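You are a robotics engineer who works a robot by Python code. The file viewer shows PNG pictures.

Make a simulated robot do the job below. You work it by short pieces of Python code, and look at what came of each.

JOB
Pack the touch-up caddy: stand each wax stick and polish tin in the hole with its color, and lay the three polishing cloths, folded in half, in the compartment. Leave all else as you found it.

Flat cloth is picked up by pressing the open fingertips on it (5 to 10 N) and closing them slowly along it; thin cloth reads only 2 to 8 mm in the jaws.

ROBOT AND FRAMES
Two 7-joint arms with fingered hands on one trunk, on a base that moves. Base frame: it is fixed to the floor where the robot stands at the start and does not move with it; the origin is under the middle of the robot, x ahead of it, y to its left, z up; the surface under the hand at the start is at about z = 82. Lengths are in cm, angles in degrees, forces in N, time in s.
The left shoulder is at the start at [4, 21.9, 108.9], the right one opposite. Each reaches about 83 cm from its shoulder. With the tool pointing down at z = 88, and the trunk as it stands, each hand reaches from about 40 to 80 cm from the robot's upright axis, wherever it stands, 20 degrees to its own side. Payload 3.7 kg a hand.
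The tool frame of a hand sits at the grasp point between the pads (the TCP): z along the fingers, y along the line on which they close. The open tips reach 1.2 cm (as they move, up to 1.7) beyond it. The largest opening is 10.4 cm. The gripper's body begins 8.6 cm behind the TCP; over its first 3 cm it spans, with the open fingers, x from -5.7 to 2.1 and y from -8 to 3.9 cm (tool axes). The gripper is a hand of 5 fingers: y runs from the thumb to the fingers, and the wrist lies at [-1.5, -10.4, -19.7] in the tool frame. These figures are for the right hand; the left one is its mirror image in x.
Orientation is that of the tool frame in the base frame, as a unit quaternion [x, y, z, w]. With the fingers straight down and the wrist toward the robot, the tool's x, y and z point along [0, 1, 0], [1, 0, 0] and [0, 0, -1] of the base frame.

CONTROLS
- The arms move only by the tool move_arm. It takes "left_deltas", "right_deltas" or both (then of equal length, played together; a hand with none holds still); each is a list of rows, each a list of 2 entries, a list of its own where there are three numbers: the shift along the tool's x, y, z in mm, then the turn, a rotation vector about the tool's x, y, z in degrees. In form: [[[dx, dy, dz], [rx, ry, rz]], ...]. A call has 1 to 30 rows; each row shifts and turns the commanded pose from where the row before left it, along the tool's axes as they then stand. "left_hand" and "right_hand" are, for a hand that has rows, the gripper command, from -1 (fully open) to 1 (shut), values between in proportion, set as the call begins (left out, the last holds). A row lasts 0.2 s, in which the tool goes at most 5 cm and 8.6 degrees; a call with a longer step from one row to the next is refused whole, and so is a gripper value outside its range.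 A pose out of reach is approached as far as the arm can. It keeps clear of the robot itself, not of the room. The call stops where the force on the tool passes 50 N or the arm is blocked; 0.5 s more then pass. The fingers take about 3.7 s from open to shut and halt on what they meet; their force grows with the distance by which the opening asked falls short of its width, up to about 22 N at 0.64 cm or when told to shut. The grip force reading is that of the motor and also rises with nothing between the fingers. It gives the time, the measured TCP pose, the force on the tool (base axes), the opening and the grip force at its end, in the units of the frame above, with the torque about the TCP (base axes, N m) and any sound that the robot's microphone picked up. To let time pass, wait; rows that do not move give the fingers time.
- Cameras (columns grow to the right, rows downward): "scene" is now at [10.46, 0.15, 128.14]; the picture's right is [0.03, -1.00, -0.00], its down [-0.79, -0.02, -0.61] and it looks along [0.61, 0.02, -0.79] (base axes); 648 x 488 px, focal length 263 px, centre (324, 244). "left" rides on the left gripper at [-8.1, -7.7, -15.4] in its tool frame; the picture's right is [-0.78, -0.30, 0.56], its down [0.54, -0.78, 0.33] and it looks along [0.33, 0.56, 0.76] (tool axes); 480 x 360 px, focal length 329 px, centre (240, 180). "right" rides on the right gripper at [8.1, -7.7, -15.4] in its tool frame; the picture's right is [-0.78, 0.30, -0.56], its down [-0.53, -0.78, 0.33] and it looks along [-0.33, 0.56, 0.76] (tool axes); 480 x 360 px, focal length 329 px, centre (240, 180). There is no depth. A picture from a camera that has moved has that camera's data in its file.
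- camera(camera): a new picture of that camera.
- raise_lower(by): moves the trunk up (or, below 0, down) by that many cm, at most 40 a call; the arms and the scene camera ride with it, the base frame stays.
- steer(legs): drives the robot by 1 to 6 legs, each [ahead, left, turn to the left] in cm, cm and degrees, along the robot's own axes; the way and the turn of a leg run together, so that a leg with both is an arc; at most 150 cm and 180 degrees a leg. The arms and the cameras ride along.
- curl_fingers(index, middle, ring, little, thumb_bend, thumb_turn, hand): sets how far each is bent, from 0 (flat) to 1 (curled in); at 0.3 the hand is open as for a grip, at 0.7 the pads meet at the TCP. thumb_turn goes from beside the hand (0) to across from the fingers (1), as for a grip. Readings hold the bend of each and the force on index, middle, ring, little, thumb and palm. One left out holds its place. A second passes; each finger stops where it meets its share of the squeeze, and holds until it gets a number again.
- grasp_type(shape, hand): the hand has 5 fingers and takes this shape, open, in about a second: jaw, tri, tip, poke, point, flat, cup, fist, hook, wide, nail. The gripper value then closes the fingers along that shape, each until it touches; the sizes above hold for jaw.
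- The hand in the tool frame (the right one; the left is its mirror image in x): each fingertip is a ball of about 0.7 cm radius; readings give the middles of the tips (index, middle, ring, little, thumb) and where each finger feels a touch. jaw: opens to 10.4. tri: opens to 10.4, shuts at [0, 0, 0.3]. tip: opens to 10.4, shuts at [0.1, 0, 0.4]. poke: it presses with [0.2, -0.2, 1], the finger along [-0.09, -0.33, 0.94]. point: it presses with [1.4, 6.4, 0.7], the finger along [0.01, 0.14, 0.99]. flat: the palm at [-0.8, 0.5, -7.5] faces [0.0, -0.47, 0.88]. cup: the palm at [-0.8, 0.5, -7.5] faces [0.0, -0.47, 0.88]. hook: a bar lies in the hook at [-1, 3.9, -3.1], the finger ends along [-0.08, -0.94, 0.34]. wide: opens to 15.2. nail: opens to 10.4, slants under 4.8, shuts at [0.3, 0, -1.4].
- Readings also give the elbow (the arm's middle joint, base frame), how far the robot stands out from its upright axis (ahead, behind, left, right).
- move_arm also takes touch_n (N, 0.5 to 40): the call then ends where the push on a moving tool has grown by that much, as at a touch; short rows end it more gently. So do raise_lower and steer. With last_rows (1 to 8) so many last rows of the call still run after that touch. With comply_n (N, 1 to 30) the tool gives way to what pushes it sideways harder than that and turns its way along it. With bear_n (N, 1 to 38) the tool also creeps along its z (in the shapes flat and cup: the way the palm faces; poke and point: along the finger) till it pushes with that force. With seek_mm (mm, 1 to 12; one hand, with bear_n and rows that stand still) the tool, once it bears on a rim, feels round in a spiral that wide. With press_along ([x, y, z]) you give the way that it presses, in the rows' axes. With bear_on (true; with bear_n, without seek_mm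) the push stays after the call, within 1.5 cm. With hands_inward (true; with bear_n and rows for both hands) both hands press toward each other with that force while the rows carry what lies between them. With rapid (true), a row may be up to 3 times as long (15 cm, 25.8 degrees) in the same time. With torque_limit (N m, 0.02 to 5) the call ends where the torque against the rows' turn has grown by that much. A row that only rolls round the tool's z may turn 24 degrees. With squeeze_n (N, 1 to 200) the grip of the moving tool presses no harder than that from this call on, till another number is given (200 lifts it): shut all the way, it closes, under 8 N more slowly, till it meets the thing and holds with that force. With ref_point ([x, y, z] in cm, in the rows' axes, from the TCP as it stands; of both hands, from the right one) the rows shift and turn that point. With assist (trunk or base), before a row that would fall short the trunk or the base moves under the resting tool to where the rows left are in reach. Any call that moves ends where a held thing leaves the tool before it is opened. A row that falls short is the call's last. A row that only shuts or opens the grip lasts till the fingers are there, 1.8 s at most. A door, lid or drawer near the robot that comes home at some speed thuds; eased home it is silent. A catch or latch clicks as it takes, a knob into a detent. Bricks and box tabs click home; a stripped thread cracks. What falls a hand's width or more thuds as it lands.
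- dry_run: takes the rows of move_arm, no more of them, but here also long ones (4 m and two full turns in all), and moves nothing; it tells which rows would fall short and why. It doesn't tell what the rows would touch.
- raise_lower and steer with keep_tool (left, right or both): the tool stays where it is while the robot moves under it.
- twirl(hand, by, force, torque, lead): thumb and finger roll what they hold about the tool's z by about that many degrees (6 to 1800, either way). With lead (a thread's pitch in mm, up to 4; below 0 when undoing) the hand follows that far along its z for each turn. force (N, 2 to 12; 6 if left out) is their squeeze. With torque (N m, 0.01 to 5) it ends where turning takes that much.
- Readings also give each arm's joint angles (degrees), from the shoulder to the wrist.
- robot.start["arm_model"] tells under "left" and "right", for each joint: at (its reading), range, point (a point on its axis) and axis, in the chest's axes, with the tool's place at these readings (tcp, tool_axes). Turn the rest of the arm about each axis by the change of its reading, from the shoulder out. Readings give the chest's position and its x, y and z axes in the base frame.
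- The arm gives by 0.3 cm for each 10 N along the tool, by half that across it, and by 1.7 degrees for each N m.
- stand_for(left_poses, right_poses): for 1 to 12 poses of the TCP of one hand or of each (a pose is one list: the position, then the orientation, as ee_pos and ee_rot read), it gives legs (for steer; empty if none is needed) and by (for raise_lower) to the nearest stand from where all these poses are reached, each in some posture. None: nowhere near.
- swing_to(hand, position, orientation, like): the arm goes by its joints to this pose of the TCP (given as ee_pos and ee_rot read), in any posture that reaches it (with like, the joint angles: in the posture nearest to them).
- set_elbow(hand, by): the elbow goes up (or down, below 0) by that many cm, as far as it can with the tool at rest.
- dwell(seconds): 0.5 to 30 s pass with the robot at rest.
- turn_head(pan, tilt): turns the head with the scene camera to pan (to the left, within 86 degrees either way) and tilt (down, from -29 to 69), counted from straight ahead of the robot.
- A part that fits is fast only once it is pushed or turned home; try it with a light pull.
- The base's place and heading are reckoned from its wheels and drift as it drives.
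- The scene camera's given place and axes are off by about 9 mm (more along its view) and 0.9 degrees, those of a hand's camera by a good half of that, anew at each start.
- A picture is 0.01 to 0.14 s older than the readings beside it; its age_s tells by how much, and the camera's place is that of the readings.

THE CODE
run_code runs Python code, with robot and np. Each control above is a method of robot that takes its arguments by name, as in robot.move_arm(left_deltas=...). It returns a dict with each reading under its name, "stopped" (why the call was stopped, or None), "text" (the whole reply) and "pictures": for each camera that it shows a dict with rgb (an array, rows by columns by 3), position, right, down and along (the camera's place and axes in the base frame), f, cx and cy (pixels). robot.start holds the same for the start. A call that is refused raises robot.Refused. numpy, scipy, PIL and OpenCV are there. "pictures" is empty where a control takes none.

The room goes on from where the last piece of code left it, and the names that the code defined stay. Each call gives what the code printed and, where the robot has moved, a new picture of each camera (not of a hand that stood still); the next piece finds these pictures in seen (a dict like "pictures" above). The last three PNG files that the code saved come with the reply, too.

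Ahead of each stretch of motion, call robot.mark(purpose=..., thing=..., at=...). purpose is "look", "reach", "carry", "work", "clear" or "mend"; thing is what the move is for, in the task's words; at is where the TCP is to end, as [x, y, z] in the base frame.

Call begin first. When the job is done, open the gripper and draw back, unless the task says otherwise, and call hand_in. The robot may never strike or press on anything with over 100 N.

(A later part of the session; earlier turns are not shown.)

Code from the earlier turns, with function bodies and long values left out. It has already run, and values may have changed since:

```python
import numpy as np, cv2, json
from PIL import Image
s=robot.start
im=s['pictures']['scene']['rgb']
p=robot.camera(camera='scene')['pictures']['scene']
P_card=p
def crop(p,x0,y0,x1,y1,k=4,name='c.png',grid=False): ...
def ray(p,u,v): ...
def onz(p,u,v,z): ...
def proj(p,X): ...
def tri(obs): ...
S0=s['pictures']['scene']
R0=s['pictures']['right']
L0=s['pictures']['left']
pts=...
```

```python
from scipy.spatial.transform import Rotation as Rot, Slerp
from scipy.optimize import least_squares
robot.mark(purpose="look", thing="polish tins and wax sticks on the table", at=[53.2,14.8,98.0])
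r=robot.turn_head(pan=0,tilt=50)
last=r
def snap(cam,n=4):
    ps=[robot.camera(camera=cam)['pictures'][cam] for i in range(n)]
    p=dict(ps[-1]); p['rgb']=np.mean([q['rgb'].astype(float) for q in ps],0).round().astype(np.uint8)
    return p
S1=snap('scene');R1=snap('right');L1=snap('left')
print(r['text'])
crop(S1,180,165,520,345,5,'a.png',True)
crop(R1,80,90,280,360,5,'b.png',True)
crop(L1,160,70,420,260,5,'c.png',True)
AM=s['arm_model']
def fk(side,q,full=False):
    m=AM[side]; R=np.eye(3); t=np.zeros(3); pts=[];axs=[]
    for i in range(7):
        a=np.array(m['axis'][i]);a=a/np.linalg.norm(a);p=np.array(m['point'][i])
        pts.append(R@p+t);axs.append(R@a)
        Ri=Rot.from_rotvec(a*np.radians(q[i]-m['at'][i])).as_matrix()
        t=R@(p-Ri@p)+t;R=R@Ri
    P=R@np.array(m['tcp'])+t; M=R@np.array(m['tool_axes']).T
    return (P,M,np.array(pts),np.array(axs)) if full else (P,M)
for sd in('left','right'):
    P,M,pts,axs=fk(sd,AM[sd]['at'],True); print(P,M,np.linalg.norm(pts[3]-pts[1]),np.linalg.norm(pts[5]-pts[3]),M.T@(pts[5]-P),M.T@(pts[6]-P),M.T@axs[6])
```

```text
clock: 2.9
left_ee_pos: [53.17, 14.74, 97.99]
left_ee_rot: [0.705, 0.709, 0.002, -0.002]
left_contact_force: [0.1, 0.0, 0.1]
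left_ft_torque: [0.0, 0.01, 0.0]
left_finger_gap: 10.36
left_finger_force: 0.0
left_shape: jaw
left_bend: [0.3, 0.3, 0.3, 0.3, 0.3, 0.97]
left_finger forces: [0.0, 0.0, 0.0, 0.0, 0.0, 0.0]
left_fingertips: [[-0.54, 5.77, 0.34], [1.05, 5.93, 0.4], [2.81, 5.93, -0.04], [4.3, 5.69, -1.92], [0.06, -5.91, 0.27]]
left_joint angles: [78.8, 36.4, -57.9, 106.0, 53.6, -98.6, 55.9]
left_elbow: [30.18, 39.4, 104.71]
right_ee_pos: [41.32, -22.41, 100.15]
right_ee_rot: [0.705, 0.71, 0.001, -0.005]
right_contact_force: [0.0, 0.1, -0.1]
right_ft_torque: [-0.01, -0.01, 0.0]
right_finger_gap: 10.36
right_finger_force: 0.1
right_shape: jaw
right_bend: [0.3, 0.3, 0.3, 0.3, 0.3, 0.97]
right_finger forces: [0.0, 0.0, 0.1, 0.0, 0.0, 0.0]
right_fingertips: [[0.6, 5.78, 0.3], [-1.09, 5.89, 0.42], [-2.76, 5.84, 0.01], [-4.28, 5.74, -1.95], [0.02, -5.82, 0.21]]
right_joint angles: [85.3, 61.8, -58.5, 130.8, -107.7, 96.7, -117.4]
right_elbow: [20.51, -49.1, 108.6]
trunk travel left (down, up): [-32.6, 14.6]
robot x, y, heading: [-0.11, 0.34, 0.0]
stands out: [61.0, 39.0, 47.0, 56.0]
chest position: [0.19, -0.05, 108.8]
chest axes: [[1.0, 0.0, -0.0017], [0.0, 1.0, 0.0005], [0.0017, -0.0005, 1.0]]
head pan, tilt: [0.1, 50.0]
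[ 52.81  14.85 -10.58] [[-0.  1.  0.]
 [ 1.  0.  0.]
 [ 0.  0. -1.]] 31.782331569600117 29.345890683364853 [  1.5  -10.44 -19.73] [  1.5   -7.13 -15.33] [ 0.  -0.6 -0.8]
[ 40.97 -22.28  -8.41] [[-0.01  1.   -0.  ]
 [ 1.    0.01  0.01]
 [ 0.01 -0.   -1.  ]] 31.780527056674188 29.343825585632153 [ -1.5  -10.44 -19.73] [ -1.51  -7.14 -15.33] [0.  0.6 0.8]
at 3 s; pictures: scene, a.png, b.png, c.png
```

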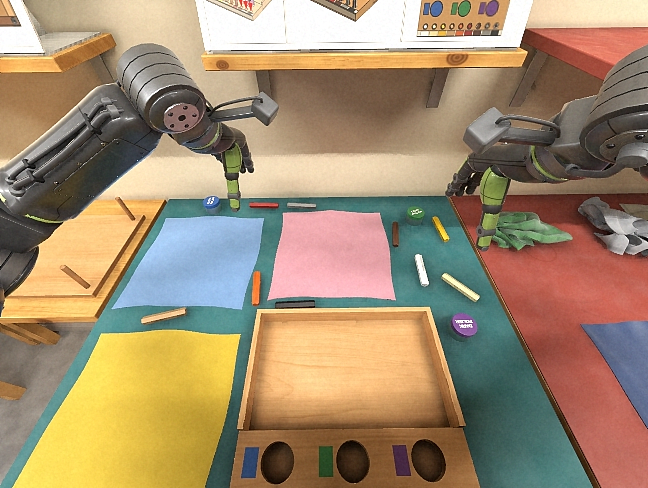

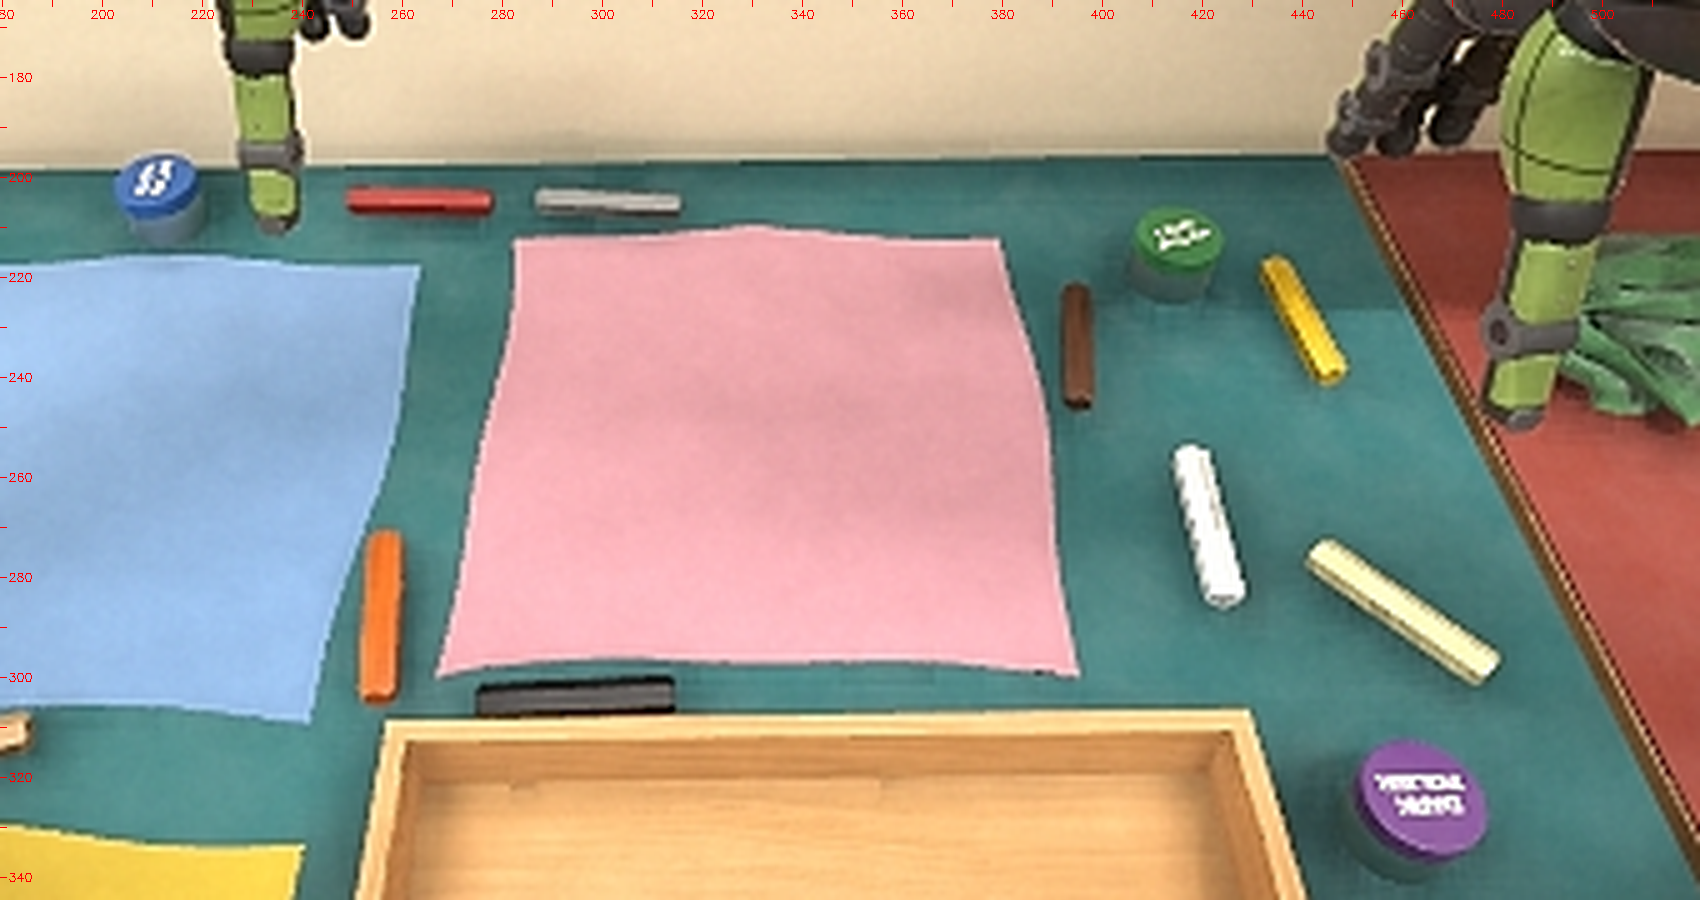

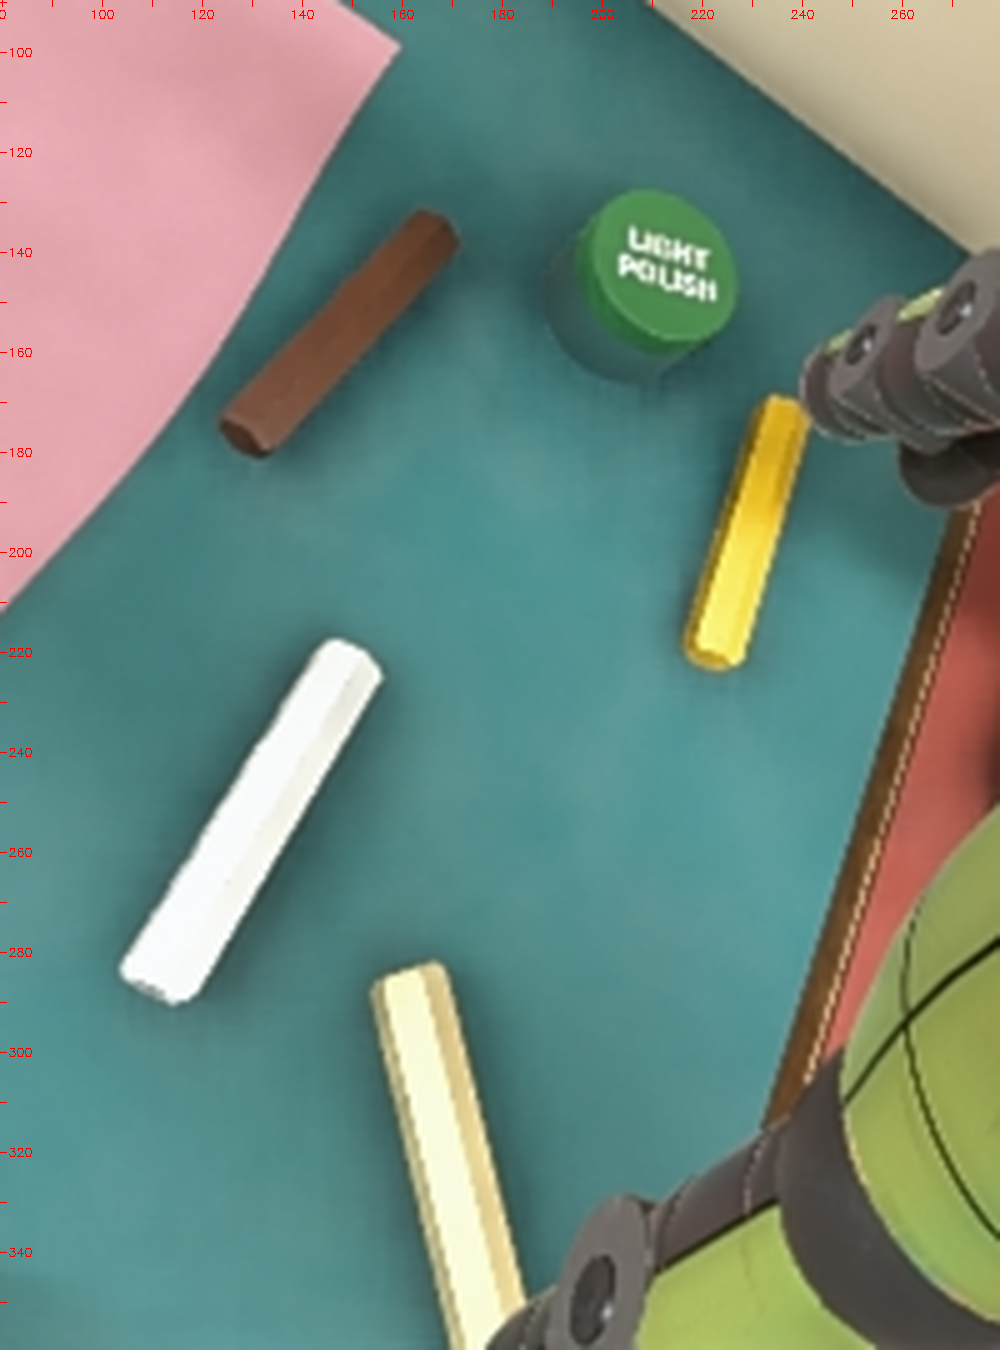

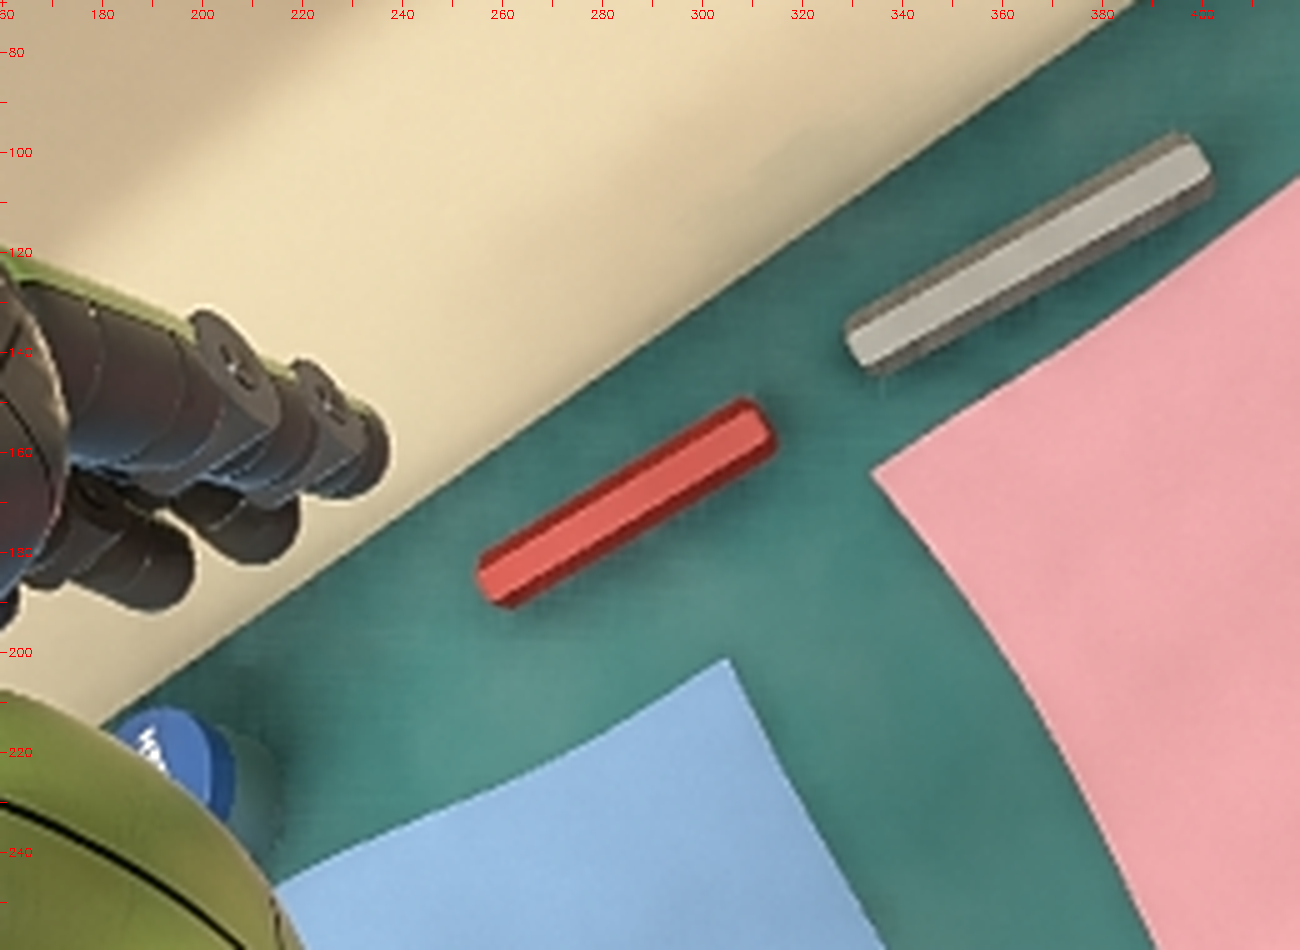

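```python
def pose(r,sd): return np.array(r[sd+'_ee_pos'],float),Rot.from_quat(r[sd+'_ee_rot']).as_matrix()
def tips(r,sd):
    P,R=pose(r,sd); return P+np.array(r[sd+'_fingertips'])@R.T
def draw(p,box,k,name,lines=(),circles=(),dots=()):
    x0,y0,x1,y1=box
    a=np.array(Image.fromarray(p['rgb'][y0:y1,x0:x1]).resize(((x1-x0)*k,(y1-y0)*k),Image.LANCZOS)).copy()
    f=lambda X: tuple(np.round((proj(p,X)-[x0,y0])*k*16-8).astype(int))
    for L in lines:
        for A,B in zip(L[:-1],L[1:]): cv2.line(a,f(A),f(B),(255,0,255),1,cv2.LINE_AA,4)
    for X,rad in circles:
        d=(np.array(X)-p['position'])@p['along']; cv2.circle(a,f(X),int(rad*p['f']/d*k*16),(0,255,255),1,cv2.LINE_AA,4)
    for X in dots: cv2.circle(a,f(X),32,(255,0,0),-1,cv2.LINE_AA,4)
    if name: Image.fromarray(a).save(name)
    return a
def ring(C,r,n=32): return [np.array(C)+r*np.array([np.cos(t),np.sin(t),0]) for t in np.linspace(0,2*np.pi,n+1)]
r1=last
draw(R1,(160,130,330,360),5,'a.png',circles=[(t,0.7) for t in tips(r1,'right')])
draw(L1,(130,110,330,360),5,'b.png',circles=[(t,0.7) for t in tips(r1,'left')])
a=draw(S1,(200,130,280,220),9,None,circles=[(t,0.7) for t in tips(r1,'left')])
b=draw(S1,(435,165,515,255),9,None,circles=[(t,0.7) for t in tips(r1,'right')])
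Image.fromarray(np.hstack([a,b])).save('c.png')
```

```text
at 3 s; pictures: a.png, b.png, c.png
```

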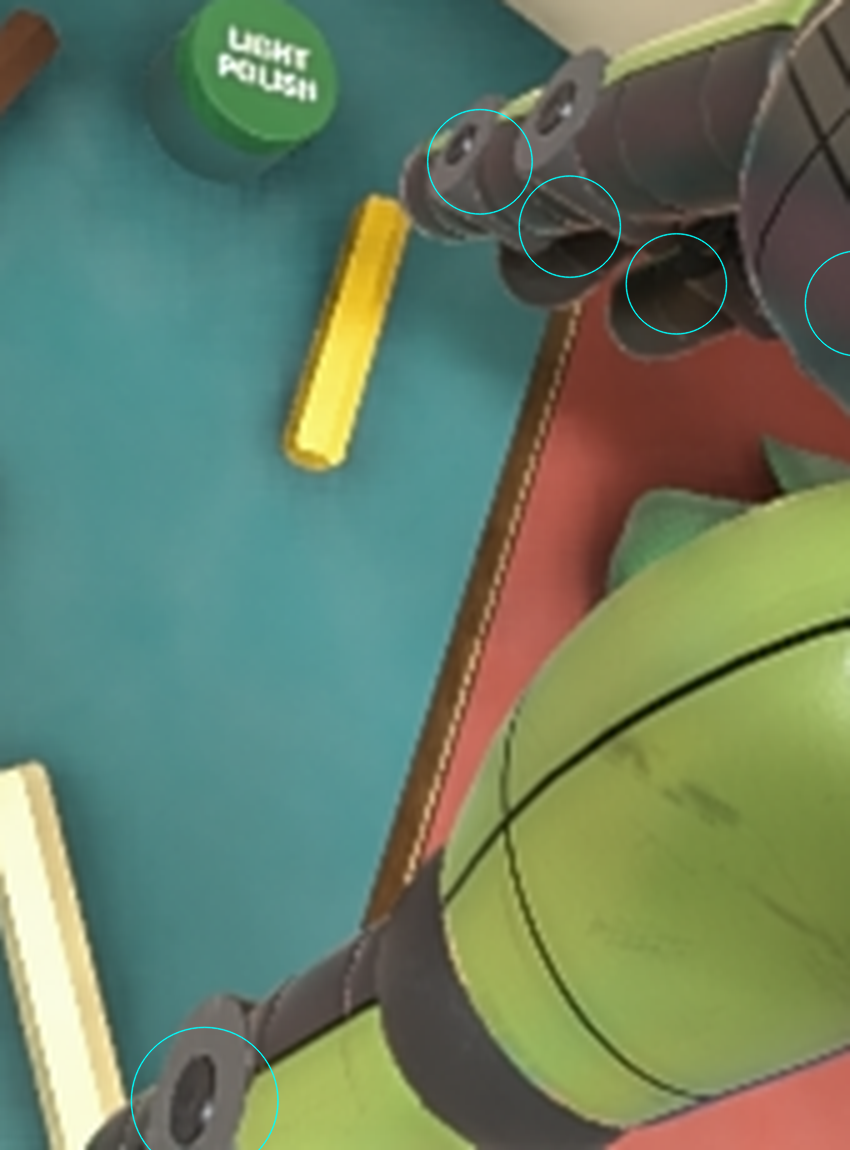

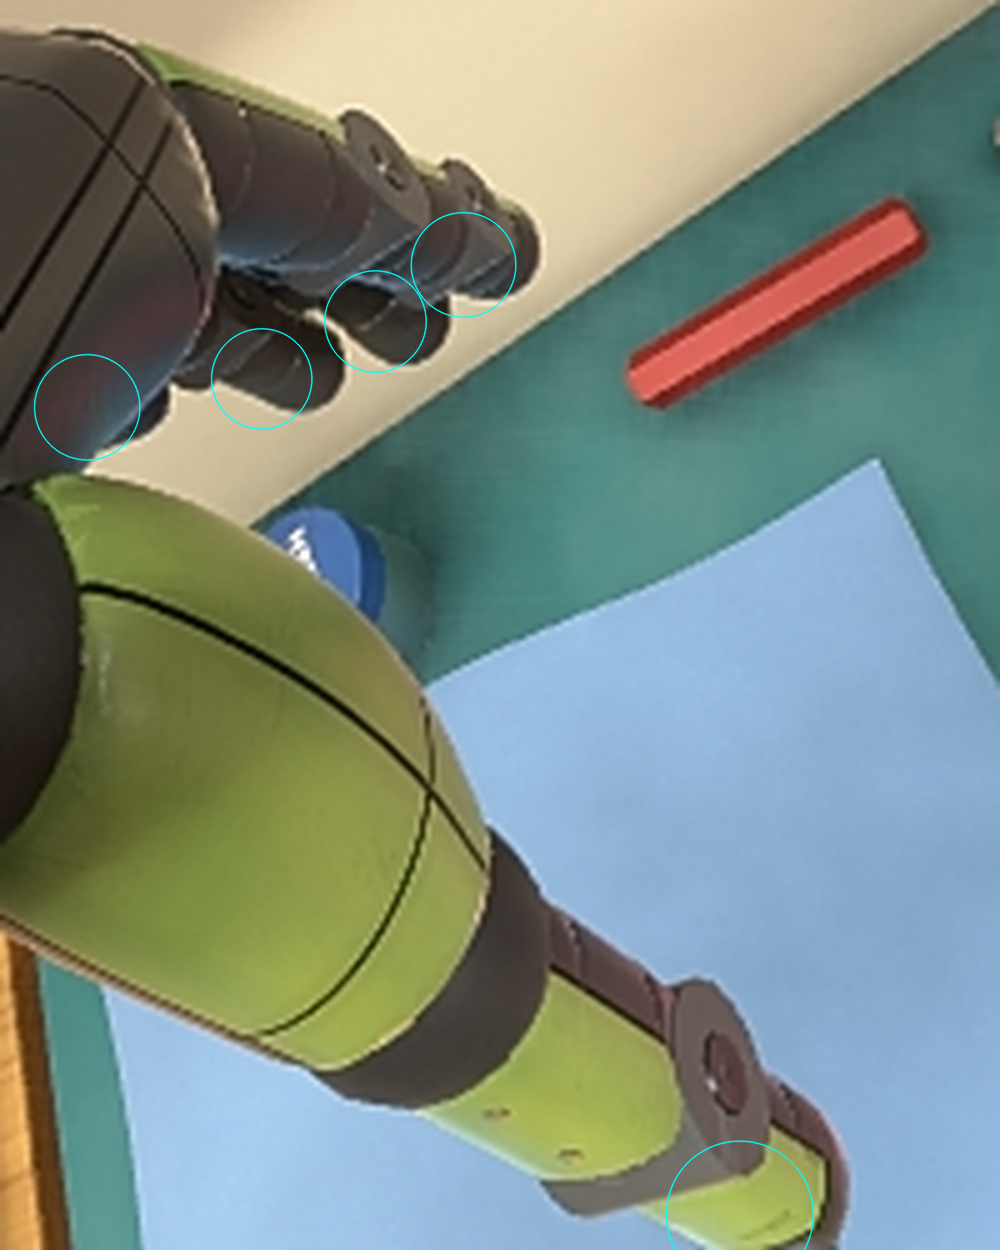

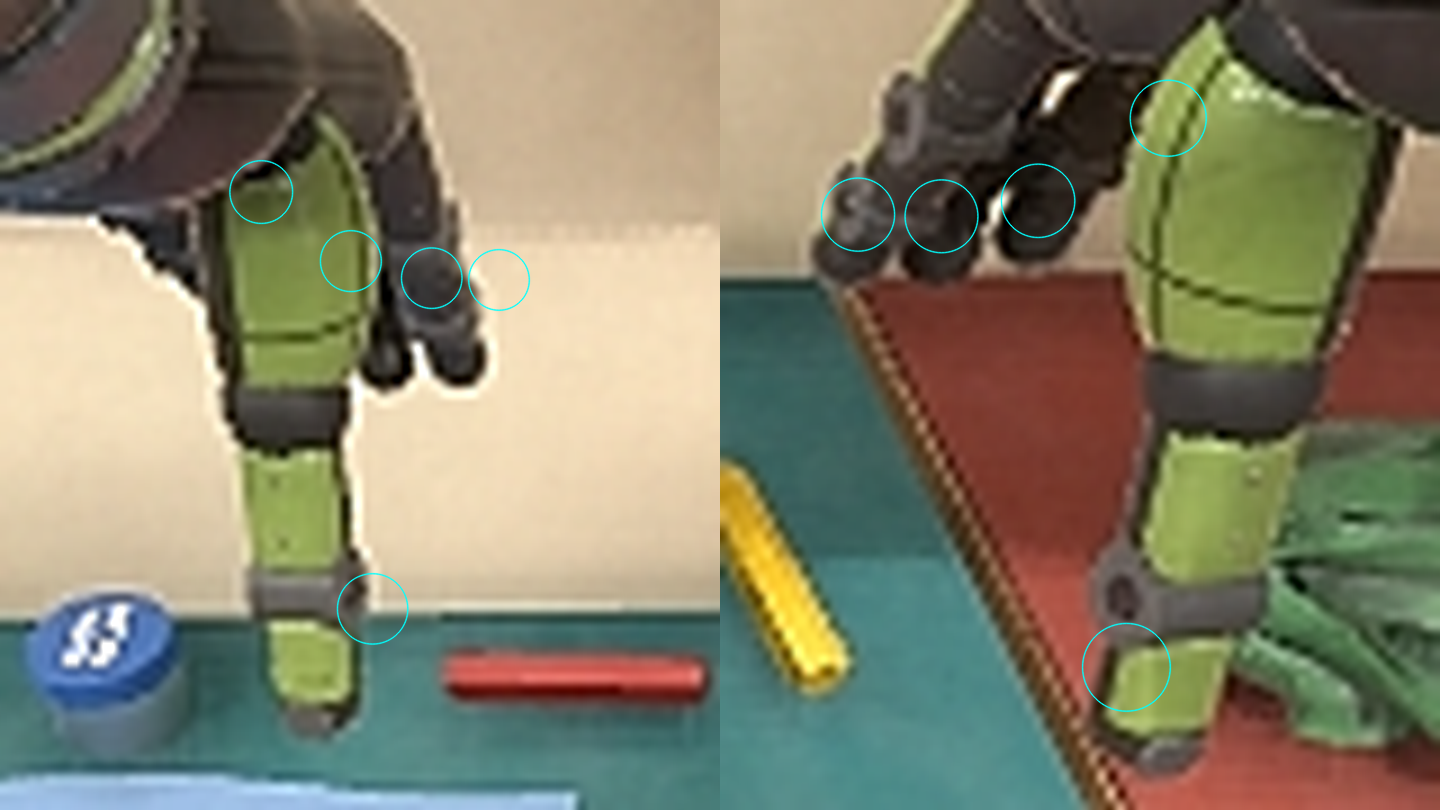

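```python
CAL={'scene':np.zeros(6),'left':np.zeros(6),'right':np.zeros(6)}
def corr(p,c,extra=None):
    M=np.array([p['right'],p['down'],p['along']],float).T
    U,_,Vt=np.linalg.svd(M);M=U@Vt
    pos=np.array(p['position'],float)+M@c[:3]
    M=M@Rot.from_rotvec(np.radians(c[3:6])).as_matrix()
    if extra is not None:
        P0,e=extra; Re=Rot.from_rotvec(np.radians(e[3:6])).as_matrix()
        pos=P0+e[:3]+Re@(pos-P0); M=Re@M
    q=dict(p);q.update(position=pos,right=M[:,0],down=M[:,1],along=M[:,2]);return q
A=lambda X,Y:(180+X/5,165+Y/5);B=lambda X,Y:(80+X/5,90+Y/5);C=lambda X,Y:(160+X/5,70+Y/5)
T3=lambda X,Y:(X/3,Y/3)
PICS={'S1':(S1,'scene'),'R1':(R1,'right'),'L1':(L1,'left'),'S0':(S0,'scene'),'SC':(P_card,'scene')}
OBS={'pFL':{'S1':A(514,239),'L1':C(871,473),'S0':T3(864,595),'SC':T3(835,1329)},
'pFR':{'S1':A(1000,240),'R1':B(401,45),'S0':T3(1159,601),'SC':T3(1181,1329)},
'pNR':{'S1':A(1079,677),'R1':(19.5,291.5),'S0':T3(1200,863)},
'pNL':{'S1':A(438,678),'S0':T3(817,853)},
'bFR':{'S1':A(420,266),'L1':C(728,658),'S0':T3(809,611),'SC':T3(766,1354)},
'bNR':{'S1':A(310,723),'S0':T3(740,880)},
'red':{'S1':A(420,201),'L1':C(626,503),'SC':T3(773,1293)},
'gray':{'S1':A(608,202),'L1':C(1030,254),'SC':T3(904,1296)},
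'brown':{'S1':A(1078,346),'R1':B(340,333)},
'yellow':{'S1':A(1303,320),'R1':B(747,533)},
'white':{'S1':A(1208,525),'R1':B(252,820)},
'green':{'S1':A(1180,234),'R1':B(665,265),'SC':T3(1311,1333)},
'blue':{'S1':A(156,178),'SC':T3(594,1281)},
'purple':{'S1':A(1421,795)}}
ZP={'pFL':.15,'pFR':.15,'pNR':.15,'pNL':.15,'bFR':.15,'bNR':.15,'red':.6,'gray':.6,'brown':.6,'yellow':.6,'white':.6}
TIPO=[('R1','right',0,(250.4,167.8)),('R1','right',1,(270,180.8)),('R1','right',2,(291.8,191.4)),
('L1','left',0,(228,159.6)),('L1','left',1,(210,172.6)),('L1','left',2,(189,182)),
('S1','left',0,(250.8,169.4)),('S1','left',1,(242.8,170)),('S1','left',4,(235.3,207.8)),
('S1','right',0,(449.2,192.4)),('S1','right',1,(459.1,192.2)),('S1','right',2,(469.8,190.1)),('S1','right',4,(482.6,245.2))]
names=list(OBS)
def unpack(x):
    cal={'scene':x[:6],'left':x[6:12],'right':x[12:18]};ex={'left':x[18:24],'right':x[24:30]};zt=x[30];ht=x[31];to=x[32:35];tt=x[35:38]
    return cal,ex,zt,ht,to,tt,dict(zip(names,x[38:].reshape(-1,3)))
def res(x,show=False):
    cal,ex,zt,ht,to,tt,L=unpack(x);out=[]
    cp={k:corr(p,cal[c],None if c=='scene' else (pose(r1,c)[0],ex[c])) for k,(p,c) in PICS.items()}
    for n in names:
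        for k,uv in OBS[n].items():
            e=proj(cp[k],L[n])-uv;out+=list(e/(0.5 if k!='SC' else 0.8))
            if show: print(n,k,e)
        out.append((L[n][2]-zt-ZP[n])/0.07 if n in ZP else (L[n][2]-zt-ht)/0.03)
    for k,sd,i,uv in TIPO:
        P,R=pose(r1,sd);o=(tt if i==4 else to)*([1,1,1] if sd=='right' else [-1,1,1])
        X=P+ex[sd][:3]+Rot.from_rotvec(np.radians(ex[sd][3:])).apply(R@(np.array(r1[sd+'_fingertips'][i])+o))
        e=proj(cp[k],X)-uv;out+=list(e/1.2)
        if show: print(k,sd,i,e)
    out+=list(cal['scene']/[.5,.5,.8,.6,.6,.6])
    for c in('left','right'): out+=list(cal[c]/[.3,.3,.4,.35,.35,.35])+list(ex[c]/[.22,.22,.22,.25,.25,.25])
    out+=[(zt-82)/.7,(ht-3)/1]+list(to/.15)+list(tt/.15)
    for a,b in(('pFL','pFR'),('pFR','pNR'),('pNR','pNL'),('pNL','pFL')): out.append((np.linalg.norm(L[a]-L[b])-np.linalg.norm(L['pFL']-L['pFR']))/.2)
    return np.array(out)
x0=np.r_[np.zeros(30),82,3,np.zeros(6),np.concatenate([onz(S1,*OBS[n]['S1'],82.5) for n in names])]
sol=least_squares(res,x0);res(sol.x,True);cal,ex,zt,ht,to,tt,LM=unpack(sol.x)
print(cal,ex,zt,ht,to,tt,sol.cost);print(LM)
```

```text
pFL S1 [-0.38 -0.07]
pFL L1 [0.22 0.09]
pFL S0 [-0.07 -0.05]
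pFL SC [-0.17 -0.36]
pFR S1 [-0.04 -0.24]
pFR R1 [-0.13  0.34]
pFR S0 [ 0.02 -0.35]
pFR SC [-0.04 -0.04]
pNR S1 [ 0.29 -0.08]
pNR R1 [-0.13 -0.1 ]
pNR S0 [ 0.28 -0.12]
pNL S1 [-0.13 -0.46]
pNL S0 [-0.02  0.23]
bFR S1 [-0.07 -0.08]
bFR L1 [ 0.18 -0.03]
bFR S0 [-0.32 -0.28]
bFR SC [-0.02  0.17]
bNR S1 [-0.24  0.06]
bNR S0 [ 0.25 -0.06]
red S1 [0.21 0.11]
red L1 [-0.17  0.04]
red SC [0.4  0.17]
gray S1 [0.31 0.3 ]
gray L1 [-0.16  0.04]
gray SC [ 0.27 -0.13]
brown S1 [-0.08  0.29]
brown R1 [ 0.09 -0.07]
yellow S1 [-0.19  0.31]
yellow R1 [ 0.16 -0.04]
white S1 [-0.17  0.43]
white R1 [ 0.14 -0.09]
green S1 [ 0.22 -0.03]
green R1 [-0.03 -0.  ]
green SC [-0.38  0.06]
blue S1 [-0.12  0.3 ]
blue SC [ 0.28 -0.43]
purple S1 [ 0. -0.]
R1 right 0 [ 0.73 -0.42]
R1 right 1 [-0.4  -0.38]
R1 right 2 [-0.42  0.61]
L1 left 0 [0.02 0.34]
L1 left 1 [ 0.47 -1.38]
L1 left 2 [-1.07  0.61]
S1 left 0 [-0.17  0.31]
S1 left 1 [ 0.2  -0.39]
S1 left 4 [ 0.09 -0.17]
S1 right 0 [0.4  0.22]
S1 right 1 [-0.02  0.49]
S1 right 2 [0.23 0.69]
S1 right 4 [-0.12 -0.98]
{'scene': array([ 0.32, -0.2 ,  1.43,  1.37,  0.17,  0.76]), 'left': array([-0.23,  0.14, -0.24, -0.25, -0.1 ,  0.04]), 'right': array([ 0.17, -0.35,  0.46, -0.04,  0.25,  0.09])} {'left': array([-0.3 ,  0.05, -0.21,  0.02,  0.12,  0.04]), 'right': array([ 0.19,  0.  ,  0.04, -0.1 , -0.02, -0.1 ])} 82.16727359044911 3.290485321448938 [ 0.06 -0.04  0.05] [-0.02 -0.1   0.08] 19.382453647950445
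{'pFL': array([62.29, 10.01, 82.32]), 'pFR': array([ 61.81, -14.88,  82.32]), 'pNR': array([ 36.85, -14.2 ,  82.29]), 'pNL': array([37.25, 10.56, 82.3 ]), 'bFR': array([60.37, 14.47, 82.31]), 'bNR': array([35.31, 15.14, 82.32]), 'red': array([64.74, 14.92, 82.77]), 'gray': array([64.39,  5.09, 82.78]), 'brown': array([ 53.73, -17.21,  82.78]), 'yellow': array([ 55.22, -28.14,  82.78]), 'white': array([ 43.42, -20.62,  82.78]), 'green': array([ 58.52, -22.52,  85.46]), 'blue': array([63.51, 27.53, 85.46]), 'purple': array([ 30.5 , -23.76,  85.46])}
at 3 s; pictures: none, as the robot has not moved
```

```python
CAL={k:v.copy() for k,v in cal.items()}
ZT=82.15
def cs(p,c): return corr(p,CAL[c])
cS1=cs(S1,'scene');cS0=cs(S0,'scene');cSC=cs(P_card,'scene');cR1=corr(R1,CAL['right'],(pose(r1,'right')[0],ex['right']));cL1=corr(L1,CAL['left'],(pose(r1,'left')[0],ex['left']))
ST={}
for k,v in pts.items() if isinstance(pts,dict) else {'red':[(766,571),(851,572)],'gray':[(879,572),(967,574)],'brown':[(1205,629),(1205,701)],'yellow':[(1327,617),(1358,688)],'white':[(1272,729),(1291,820)],'cream':[(1347,792),(1449,864)],'orange':[(786,770),(781,865)],'black':[(840,867),(958,867)],'tan':[(447,906),(578,880)]}.items():
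    a,b=[onz(cS0,u/3,w/3,ZT+.6) for u,w in v]; ST[k]=(a,b);print(k,a,b,round(np.linalg.norm(a-b),2))
print('wall',[onz(cS0,u/3,w/3,ZT) for u,w in [(520,549),(1375,552)]],onz(cL1,*C(100,723),ZT),onz(cL1,*C(1135,0),ZT),onz(cR1,*B(650,10),ZT))
print('shelf',tri([(cS0,623/3,97/3),(cSC,676/3,910/3)]),tri([(cS0,1643/3,90/3),(cSC,1488/3,896/3)]),tri([(cS0,636/3,146/3),(cSC,678/3,942/3)]))
print('red shelf',tri([(cS0,1640/3,18/3),(cSC,1462/3,820/3)]),onz(cS0,1880/3,185/3,117),onz(cSC,1810/3,1028/3,117))
print('left shelf',tri([(cS0,195/3,143/3),(cSC,305/3,948/3)]),tri([(cS0,360/3,68/3),(cSC,474/3,852/3)]))
for z in(85,85.5,86,86.5): print('caddy',z,[onz(cS0,u/3,w/3,z) for u,w in [(786,879),(1302,883),(1395,1232),(727,1222)]])
print('floor of caddy',[onz(cS0,u/3,w/3,ZT+.6) for u,w in [(806,920),(1280,920),(1348,1230),(763,1224)]])
print('holes',[onz(cS0,u/3,w/3,84.8) for u,w in [(843,1318),(1062,1322),(1284,1325),(1014,1322),(1110,1322)]])
g=LM['green'];b_=LM['blue'];pu=LM['purple']
def tinl(g,r=1.95): return [ring(g,r),ring(g-[0,0,.9],r),ring([g[0],g[1],ZT],r-.05)]
a=draw(cR1,(180,115,240,175),10,None,lines=tinl(g));b=draw(cS1,(435,300,495,360),10,None,lines=tinl(pu));c=draw(cS1,(182,175,242,235),10,None,lines=tinl(b_))
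Image.fromarray(np.hstack([a,b,c])).save('a.png')
crop(S1,220,290,490,488,6,'b.png',True)
```

```text
red [64.81 18.68 82.75] [64.72 11.3  82.75] 7.38
gray [64.74  8.89 82.75] [64.52  1.29 82.75] 7.6
brown [ 57.88 -17.95  82.75] [ 50.21 -16.65  82.75] 7.78
yellow [ 59.35 -28.09  82.75] [ 51.6  -28.34  82.75] 7.76
white [ 47.57 -21.01  82.75] [ 39.84 -20.53  82.75] 7.74
cream [ 42.11 -24.84  82.75] [ 36.65 -29.72  82.75] 7.32
orange [43.61 13.52 82.75] [36.15 12.63 82.75] 7.51
black [36.05  8.85 82.75] [36.12  1.36 82.75] 7.49
tan [33.1  32.76 82.75] [34.96 25.25 82.75] 7.74
wall [array([68.45, 41.76, 82.15]), array([ 68.44, -34.97,  82.15])] [68.57 31.1  82.15] [68.62  0.46 82.15] [ 68.29 -19.82  82.15]
shelf (array([ 55.05,  15.92, 117.59]), [array([0.2, 0. ]), array([-0.2,  0. ])]) (array([ 55.34, -28.85, 117.62]), [array([ 0.3, -0. ]), array([-0.3, -0. ])]) (array([ 54.66,  15.82, 115.89]), [array([0.2, 0. ]), array([-0.2,  0. ])])
red shelf (array([ 68.52, -35.41, 117.85]), [array([ 0.9, -0.1]), array([-0.7,  0. ])]) [ 45.38 -32.61 117.  ] [ 43.03 -33.94 117.  ]
left shelf (array([ 53.67,  35.28, 116.32]), [array([-0.1, -0. ]), array([ 0.1, -0. ])]) (array([ 71.79,  37.54, 115.37]), [array([-0., -0.]), array([0., 0.])])
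caddy 85 [array([33.96, 11.53, 85.  ]), array([ 34.01, -19.1 ,  85.  ]), array([ 16.46, -18.95,  85.  ]), array([16.45, 11.41, 85.  ])]
caddy 85.5 [array([33.7 , 11.39, 85.5 ]), array([ 33.74, -18.87,  85.5 ]), array([ 16.4 , -18.73,  85.5 ]), array([16.39, 11.27, 85.5 ])]
caddy 86 [array([33.43, 11.25, 86.  ]), array([ 33.48, -18.65,  86.  ]), array([ 16.34, -18.5 ,  86.  ]), array([16.34, 11.13, 86.  ])]
caddy 86.5 [array([33.16, 11.11, 86.5 ]), array([ 33.21, -18.42,  86.5 ]), array([ 16.28, -18.28,  86.5 ]), array([16.28, 10.99, 86.5 ])]
floor of caddy [array([32.41, 10.49, 82.75]), array([ 32.71, -18.17,  82.75]), array([ 16.77, -17.74,  82.75]), array([16.66, 10.27, 82.75])]
holes [array([13.01,  5.71, 84.8 ]), array([13.  , -3.72, 84.8 ]), array([ 13.02, -13.21,  84.8 ]), array([12.97, -1.66, 84.8 ]), array([13.02, -5.78, 84.8 ])]
at 3 s; pictures: a.png, b.png
```

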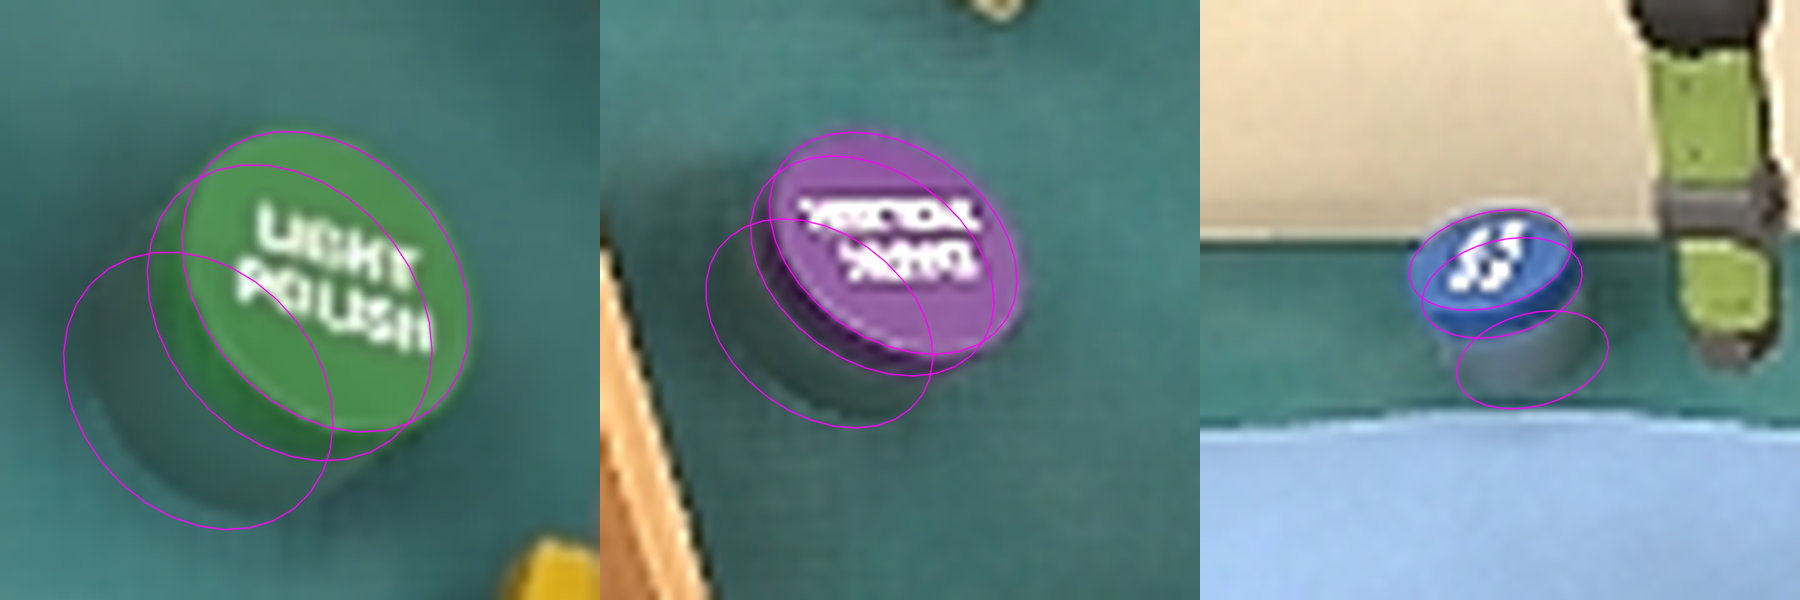

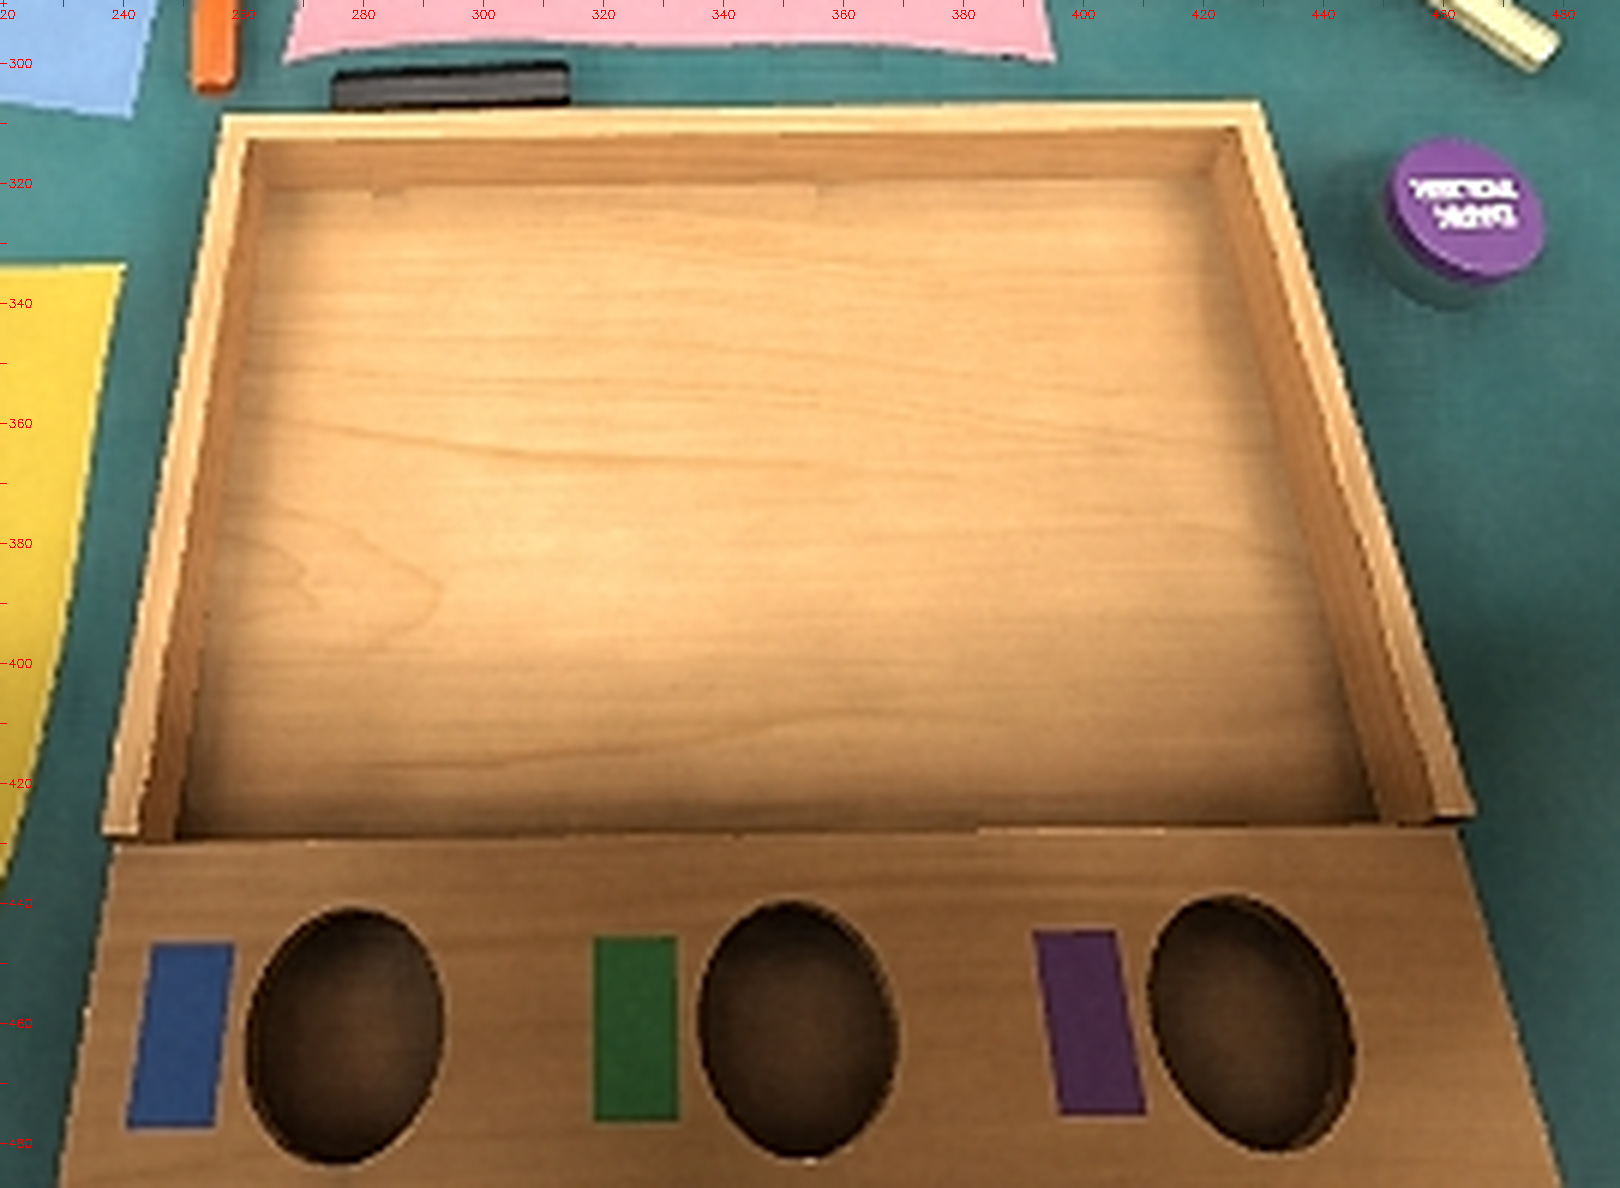

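```python
Rd=np.array([[0,1,0],[1,0,0],[0,0,-1.]]).T
def ori(psi=0,th=0,pitch=0):
    # yaw about base z; pitch about the level line across the pinch (+: wrist leans toward the thumb side); th about tool y
    return Rot.from_euler('z',psi,degrees=True).as_matrix()@Rd@Rot.from_euler('x',-pitch,degrees=True).as_matrix()@Rot.from_euler('y',th,degrees=True).as_matrix()
def rows_from(P,R,poses):
    rows=[]
    for P2,R2 in poses:
        rows.append([list(map(float,R.T@(np.array(P2)-P)*10)),list(map(float,Rot.from_matrix(R.T@R2).as_rotvec(degrees=True)))]);P,R=np.array(P2,float),R2
    return rows
def dry(sd,poses,r=None):
    P,R=pose(r or last,sd)
    return robot.dry_run(**{sd+'_deltas':rows_from(P,R,poses)})
print(ori(0,0,10)[:,2])
d=dry('right',[([38,-10,96],ori(20,45)),([32,8.3,92],ori(20,45)),([32,8.3,88.5],ori(20,45))]);print(d.keys());print(d['text'])
for x in(32,28,25,22):
  for psi in(0,25,45):
    o=[]
    for y in(8.3,-4,-16):
        d=dry('right',[([38,-10,96],ori(psi,45)),([x,y,92],ori(psi,45)),([x,y,88.5],ori(psi,45))]);o.append(d['text'][:110].replace('\n',' '))
    print(x,psi,o)
```

```text
[ 0.17  0.   -0.98]
dict_keys(['stopped', 'text', 'every row is in reach', 'right fingertips at the last pose, as now bent (base frame)', 'pictures'])
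every row is in reach
right fingertips at the last pose, as now bent (base frame): [[37.2, 11.0, 88.8], [37.7, 9.9, 87.5], [38.2, 8.5, 86.6], [38.8, 6.2, 86.9], [26.3, 6.5, 88.4]]
32 0 ['right hand would fall short: row 2, 3 (row 2: joint 4 at its end (1 is at the shoulder); short by 17.3 cm and ', 'right hand would fall short: row 2, 3 (row 2: joint 4 at its end (1 is at the shoulder); short by 8.1 cm and 0', 'right hand would fall short: row 2, 3 (row 2: joint 4 at its end (1 is at the shoulder); short by 7.7 cm and 0']
32 25 ['every row is in reach right fingertips at the last pose, as now bent (base frame): [[36.9, 11.4, 88.8], [37.5,', 'every row is in reach right fingertips at the last pose, as now bent (base frame): [[36.9, -0.9, 88.8], [37.5,', 'every row is in reach right fingertips at the last pose, as now bent (base frame): [[36.9, -12.9, 88.8], [37.5']
32 45 ['every row is in reach right fingertips at the last pose, as now bent (base frame): [[35.6, 12.9, 88.8], [36.5,', 'every row is in reach right fingertips at the last pose, as now bent (base frame): [[35.6, 0.6, 88.8], [36.5, ', 'every row is in reach right fingertips at the last pose, as now bent (base frame): [[35.6, -11.4, 88.8], [36.4']
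28 0 ['right hand would fall short: row 2, 3 (row 2: joint 4 at its end (1 is at the shoulder); short by 19.6 cm and ', 'right hand would fall short: row 2, 3 (row 2: joint 4 at its end (1 is at the shoulder); short by 11.4 cm and ', 'right hand would fall short: row 2, 3 (row 2: joint 4 at its end (1 is at the shoulder); short by 11.1 cm and ']
28 25 ['every row is in reach right fingertips at the last pose, as now bent (base frame): [[32.9, 11.4, 88.8], [33.5,', 'right hand would fall short: row 2, 3 (row 2: joint 4 at its end (1 is at the shoulder); short by 2.2 cm and 0', 'every row is in reach right fingertips at the last pose, as now bent (base frame): [[32.9, -12.9, 88.8], [33.5']
28 45 ['every row is in reach right fingertips at the last pose, as now bent (base frame): [[31.6, 12.9, 88.8], [32.5,', 'every row is in reach right fingertips at the last pose, as now bent (base frame): [[31.6, 0.6, 88.8], [32.5, ', 'every row is in reach right fingertips at the last pose, as now bent (base frame): [[31.6, -11.4, 88.8], [32.5']
25 0 ['right hand would fall short: row 2, 3 (row 2: joint 4 at its end (1 is at the shoulder); short by 21.5 cm and ', 'right hand would fall short: row 2, 3 (row 2: joint 4 at its end (1 is at the shoulder); short by 14.0 cm and ', 'right hand would fall short: row 2, 3 (row 2: joint 4 at its end (1 is at the shoulder); short by 13.8 cm and ']
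25 25 ['right hand would fall short: row 2 (row 2: joint 4 at its end (1 is at the shoulder); short by 5.8 cm and 0.0 ', 'right hand would fall short: row 2, 3 (row 2: joint 4 at its end (1 is at the shoulder); short by 5.5 cm and 0', 'right hand would fall short: row 2 (row 2: joint 4 at its end (1 is at the shoulder); short by 1.9 cm and 0.0 ']
25 45 ['every row is in reach right fingertips at the last pose, as now bent (base frame): [[28.6, 12.9, 88.8], [29.5,', 'every row is in reach right fingertips at the last pose, as now bent (base frame): [[28.6, 0.6, 88.8], [29.5, ', 'every row is in reach right fingertips at the last pose, as now bent (base frame): [[28.6, -11.4, 88.8], [29.4']
22 0 ['right hand would fall short: row 2, 3 (row 2: joint 4 at its end (1 is at the shoulder); short by 23.5 cm and ', 'right hand would fall short: row 2, 3 (row 2: joint 4 at its end (1 is at the shoulder); short by 16.6 cm and ', 'right hand would fall short: row 2, 3 (row 2: joint 4 at its end (1 is at the shoulder); short by 16.6 cm and ']
22 25 ['right hand would fall short: row 2, 3 (row 2: joint 4 at its end (1 is at the shoulder); short by 11.6 cm and ', 'right hand would fall short: row 2, 3 (row 2: joint 4 at its end (1 is at the shoulder); short by 8.6 cm and 0', 'right hand would fall short: row 2, 3 (row 2: joint 4 at its end (1 is at the shoulder); short by 6.1 cm and 0']
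22 45 ['every row is in reach right fingertips at the last pose, as now bent (base frame): [[25.6, 12.9, 88.8], [26.5,', 'right hand would fall short: row 2, 3 (row 2: joint 4 at its end (1 is at the shoulder); short by 1.5 cm and 0', 'every row is in reach right fingertips at the last pose, as now bent (base frame): [[25.6, -11.4, 88.8], [26.4']
at 3 s; pictures: scene
```

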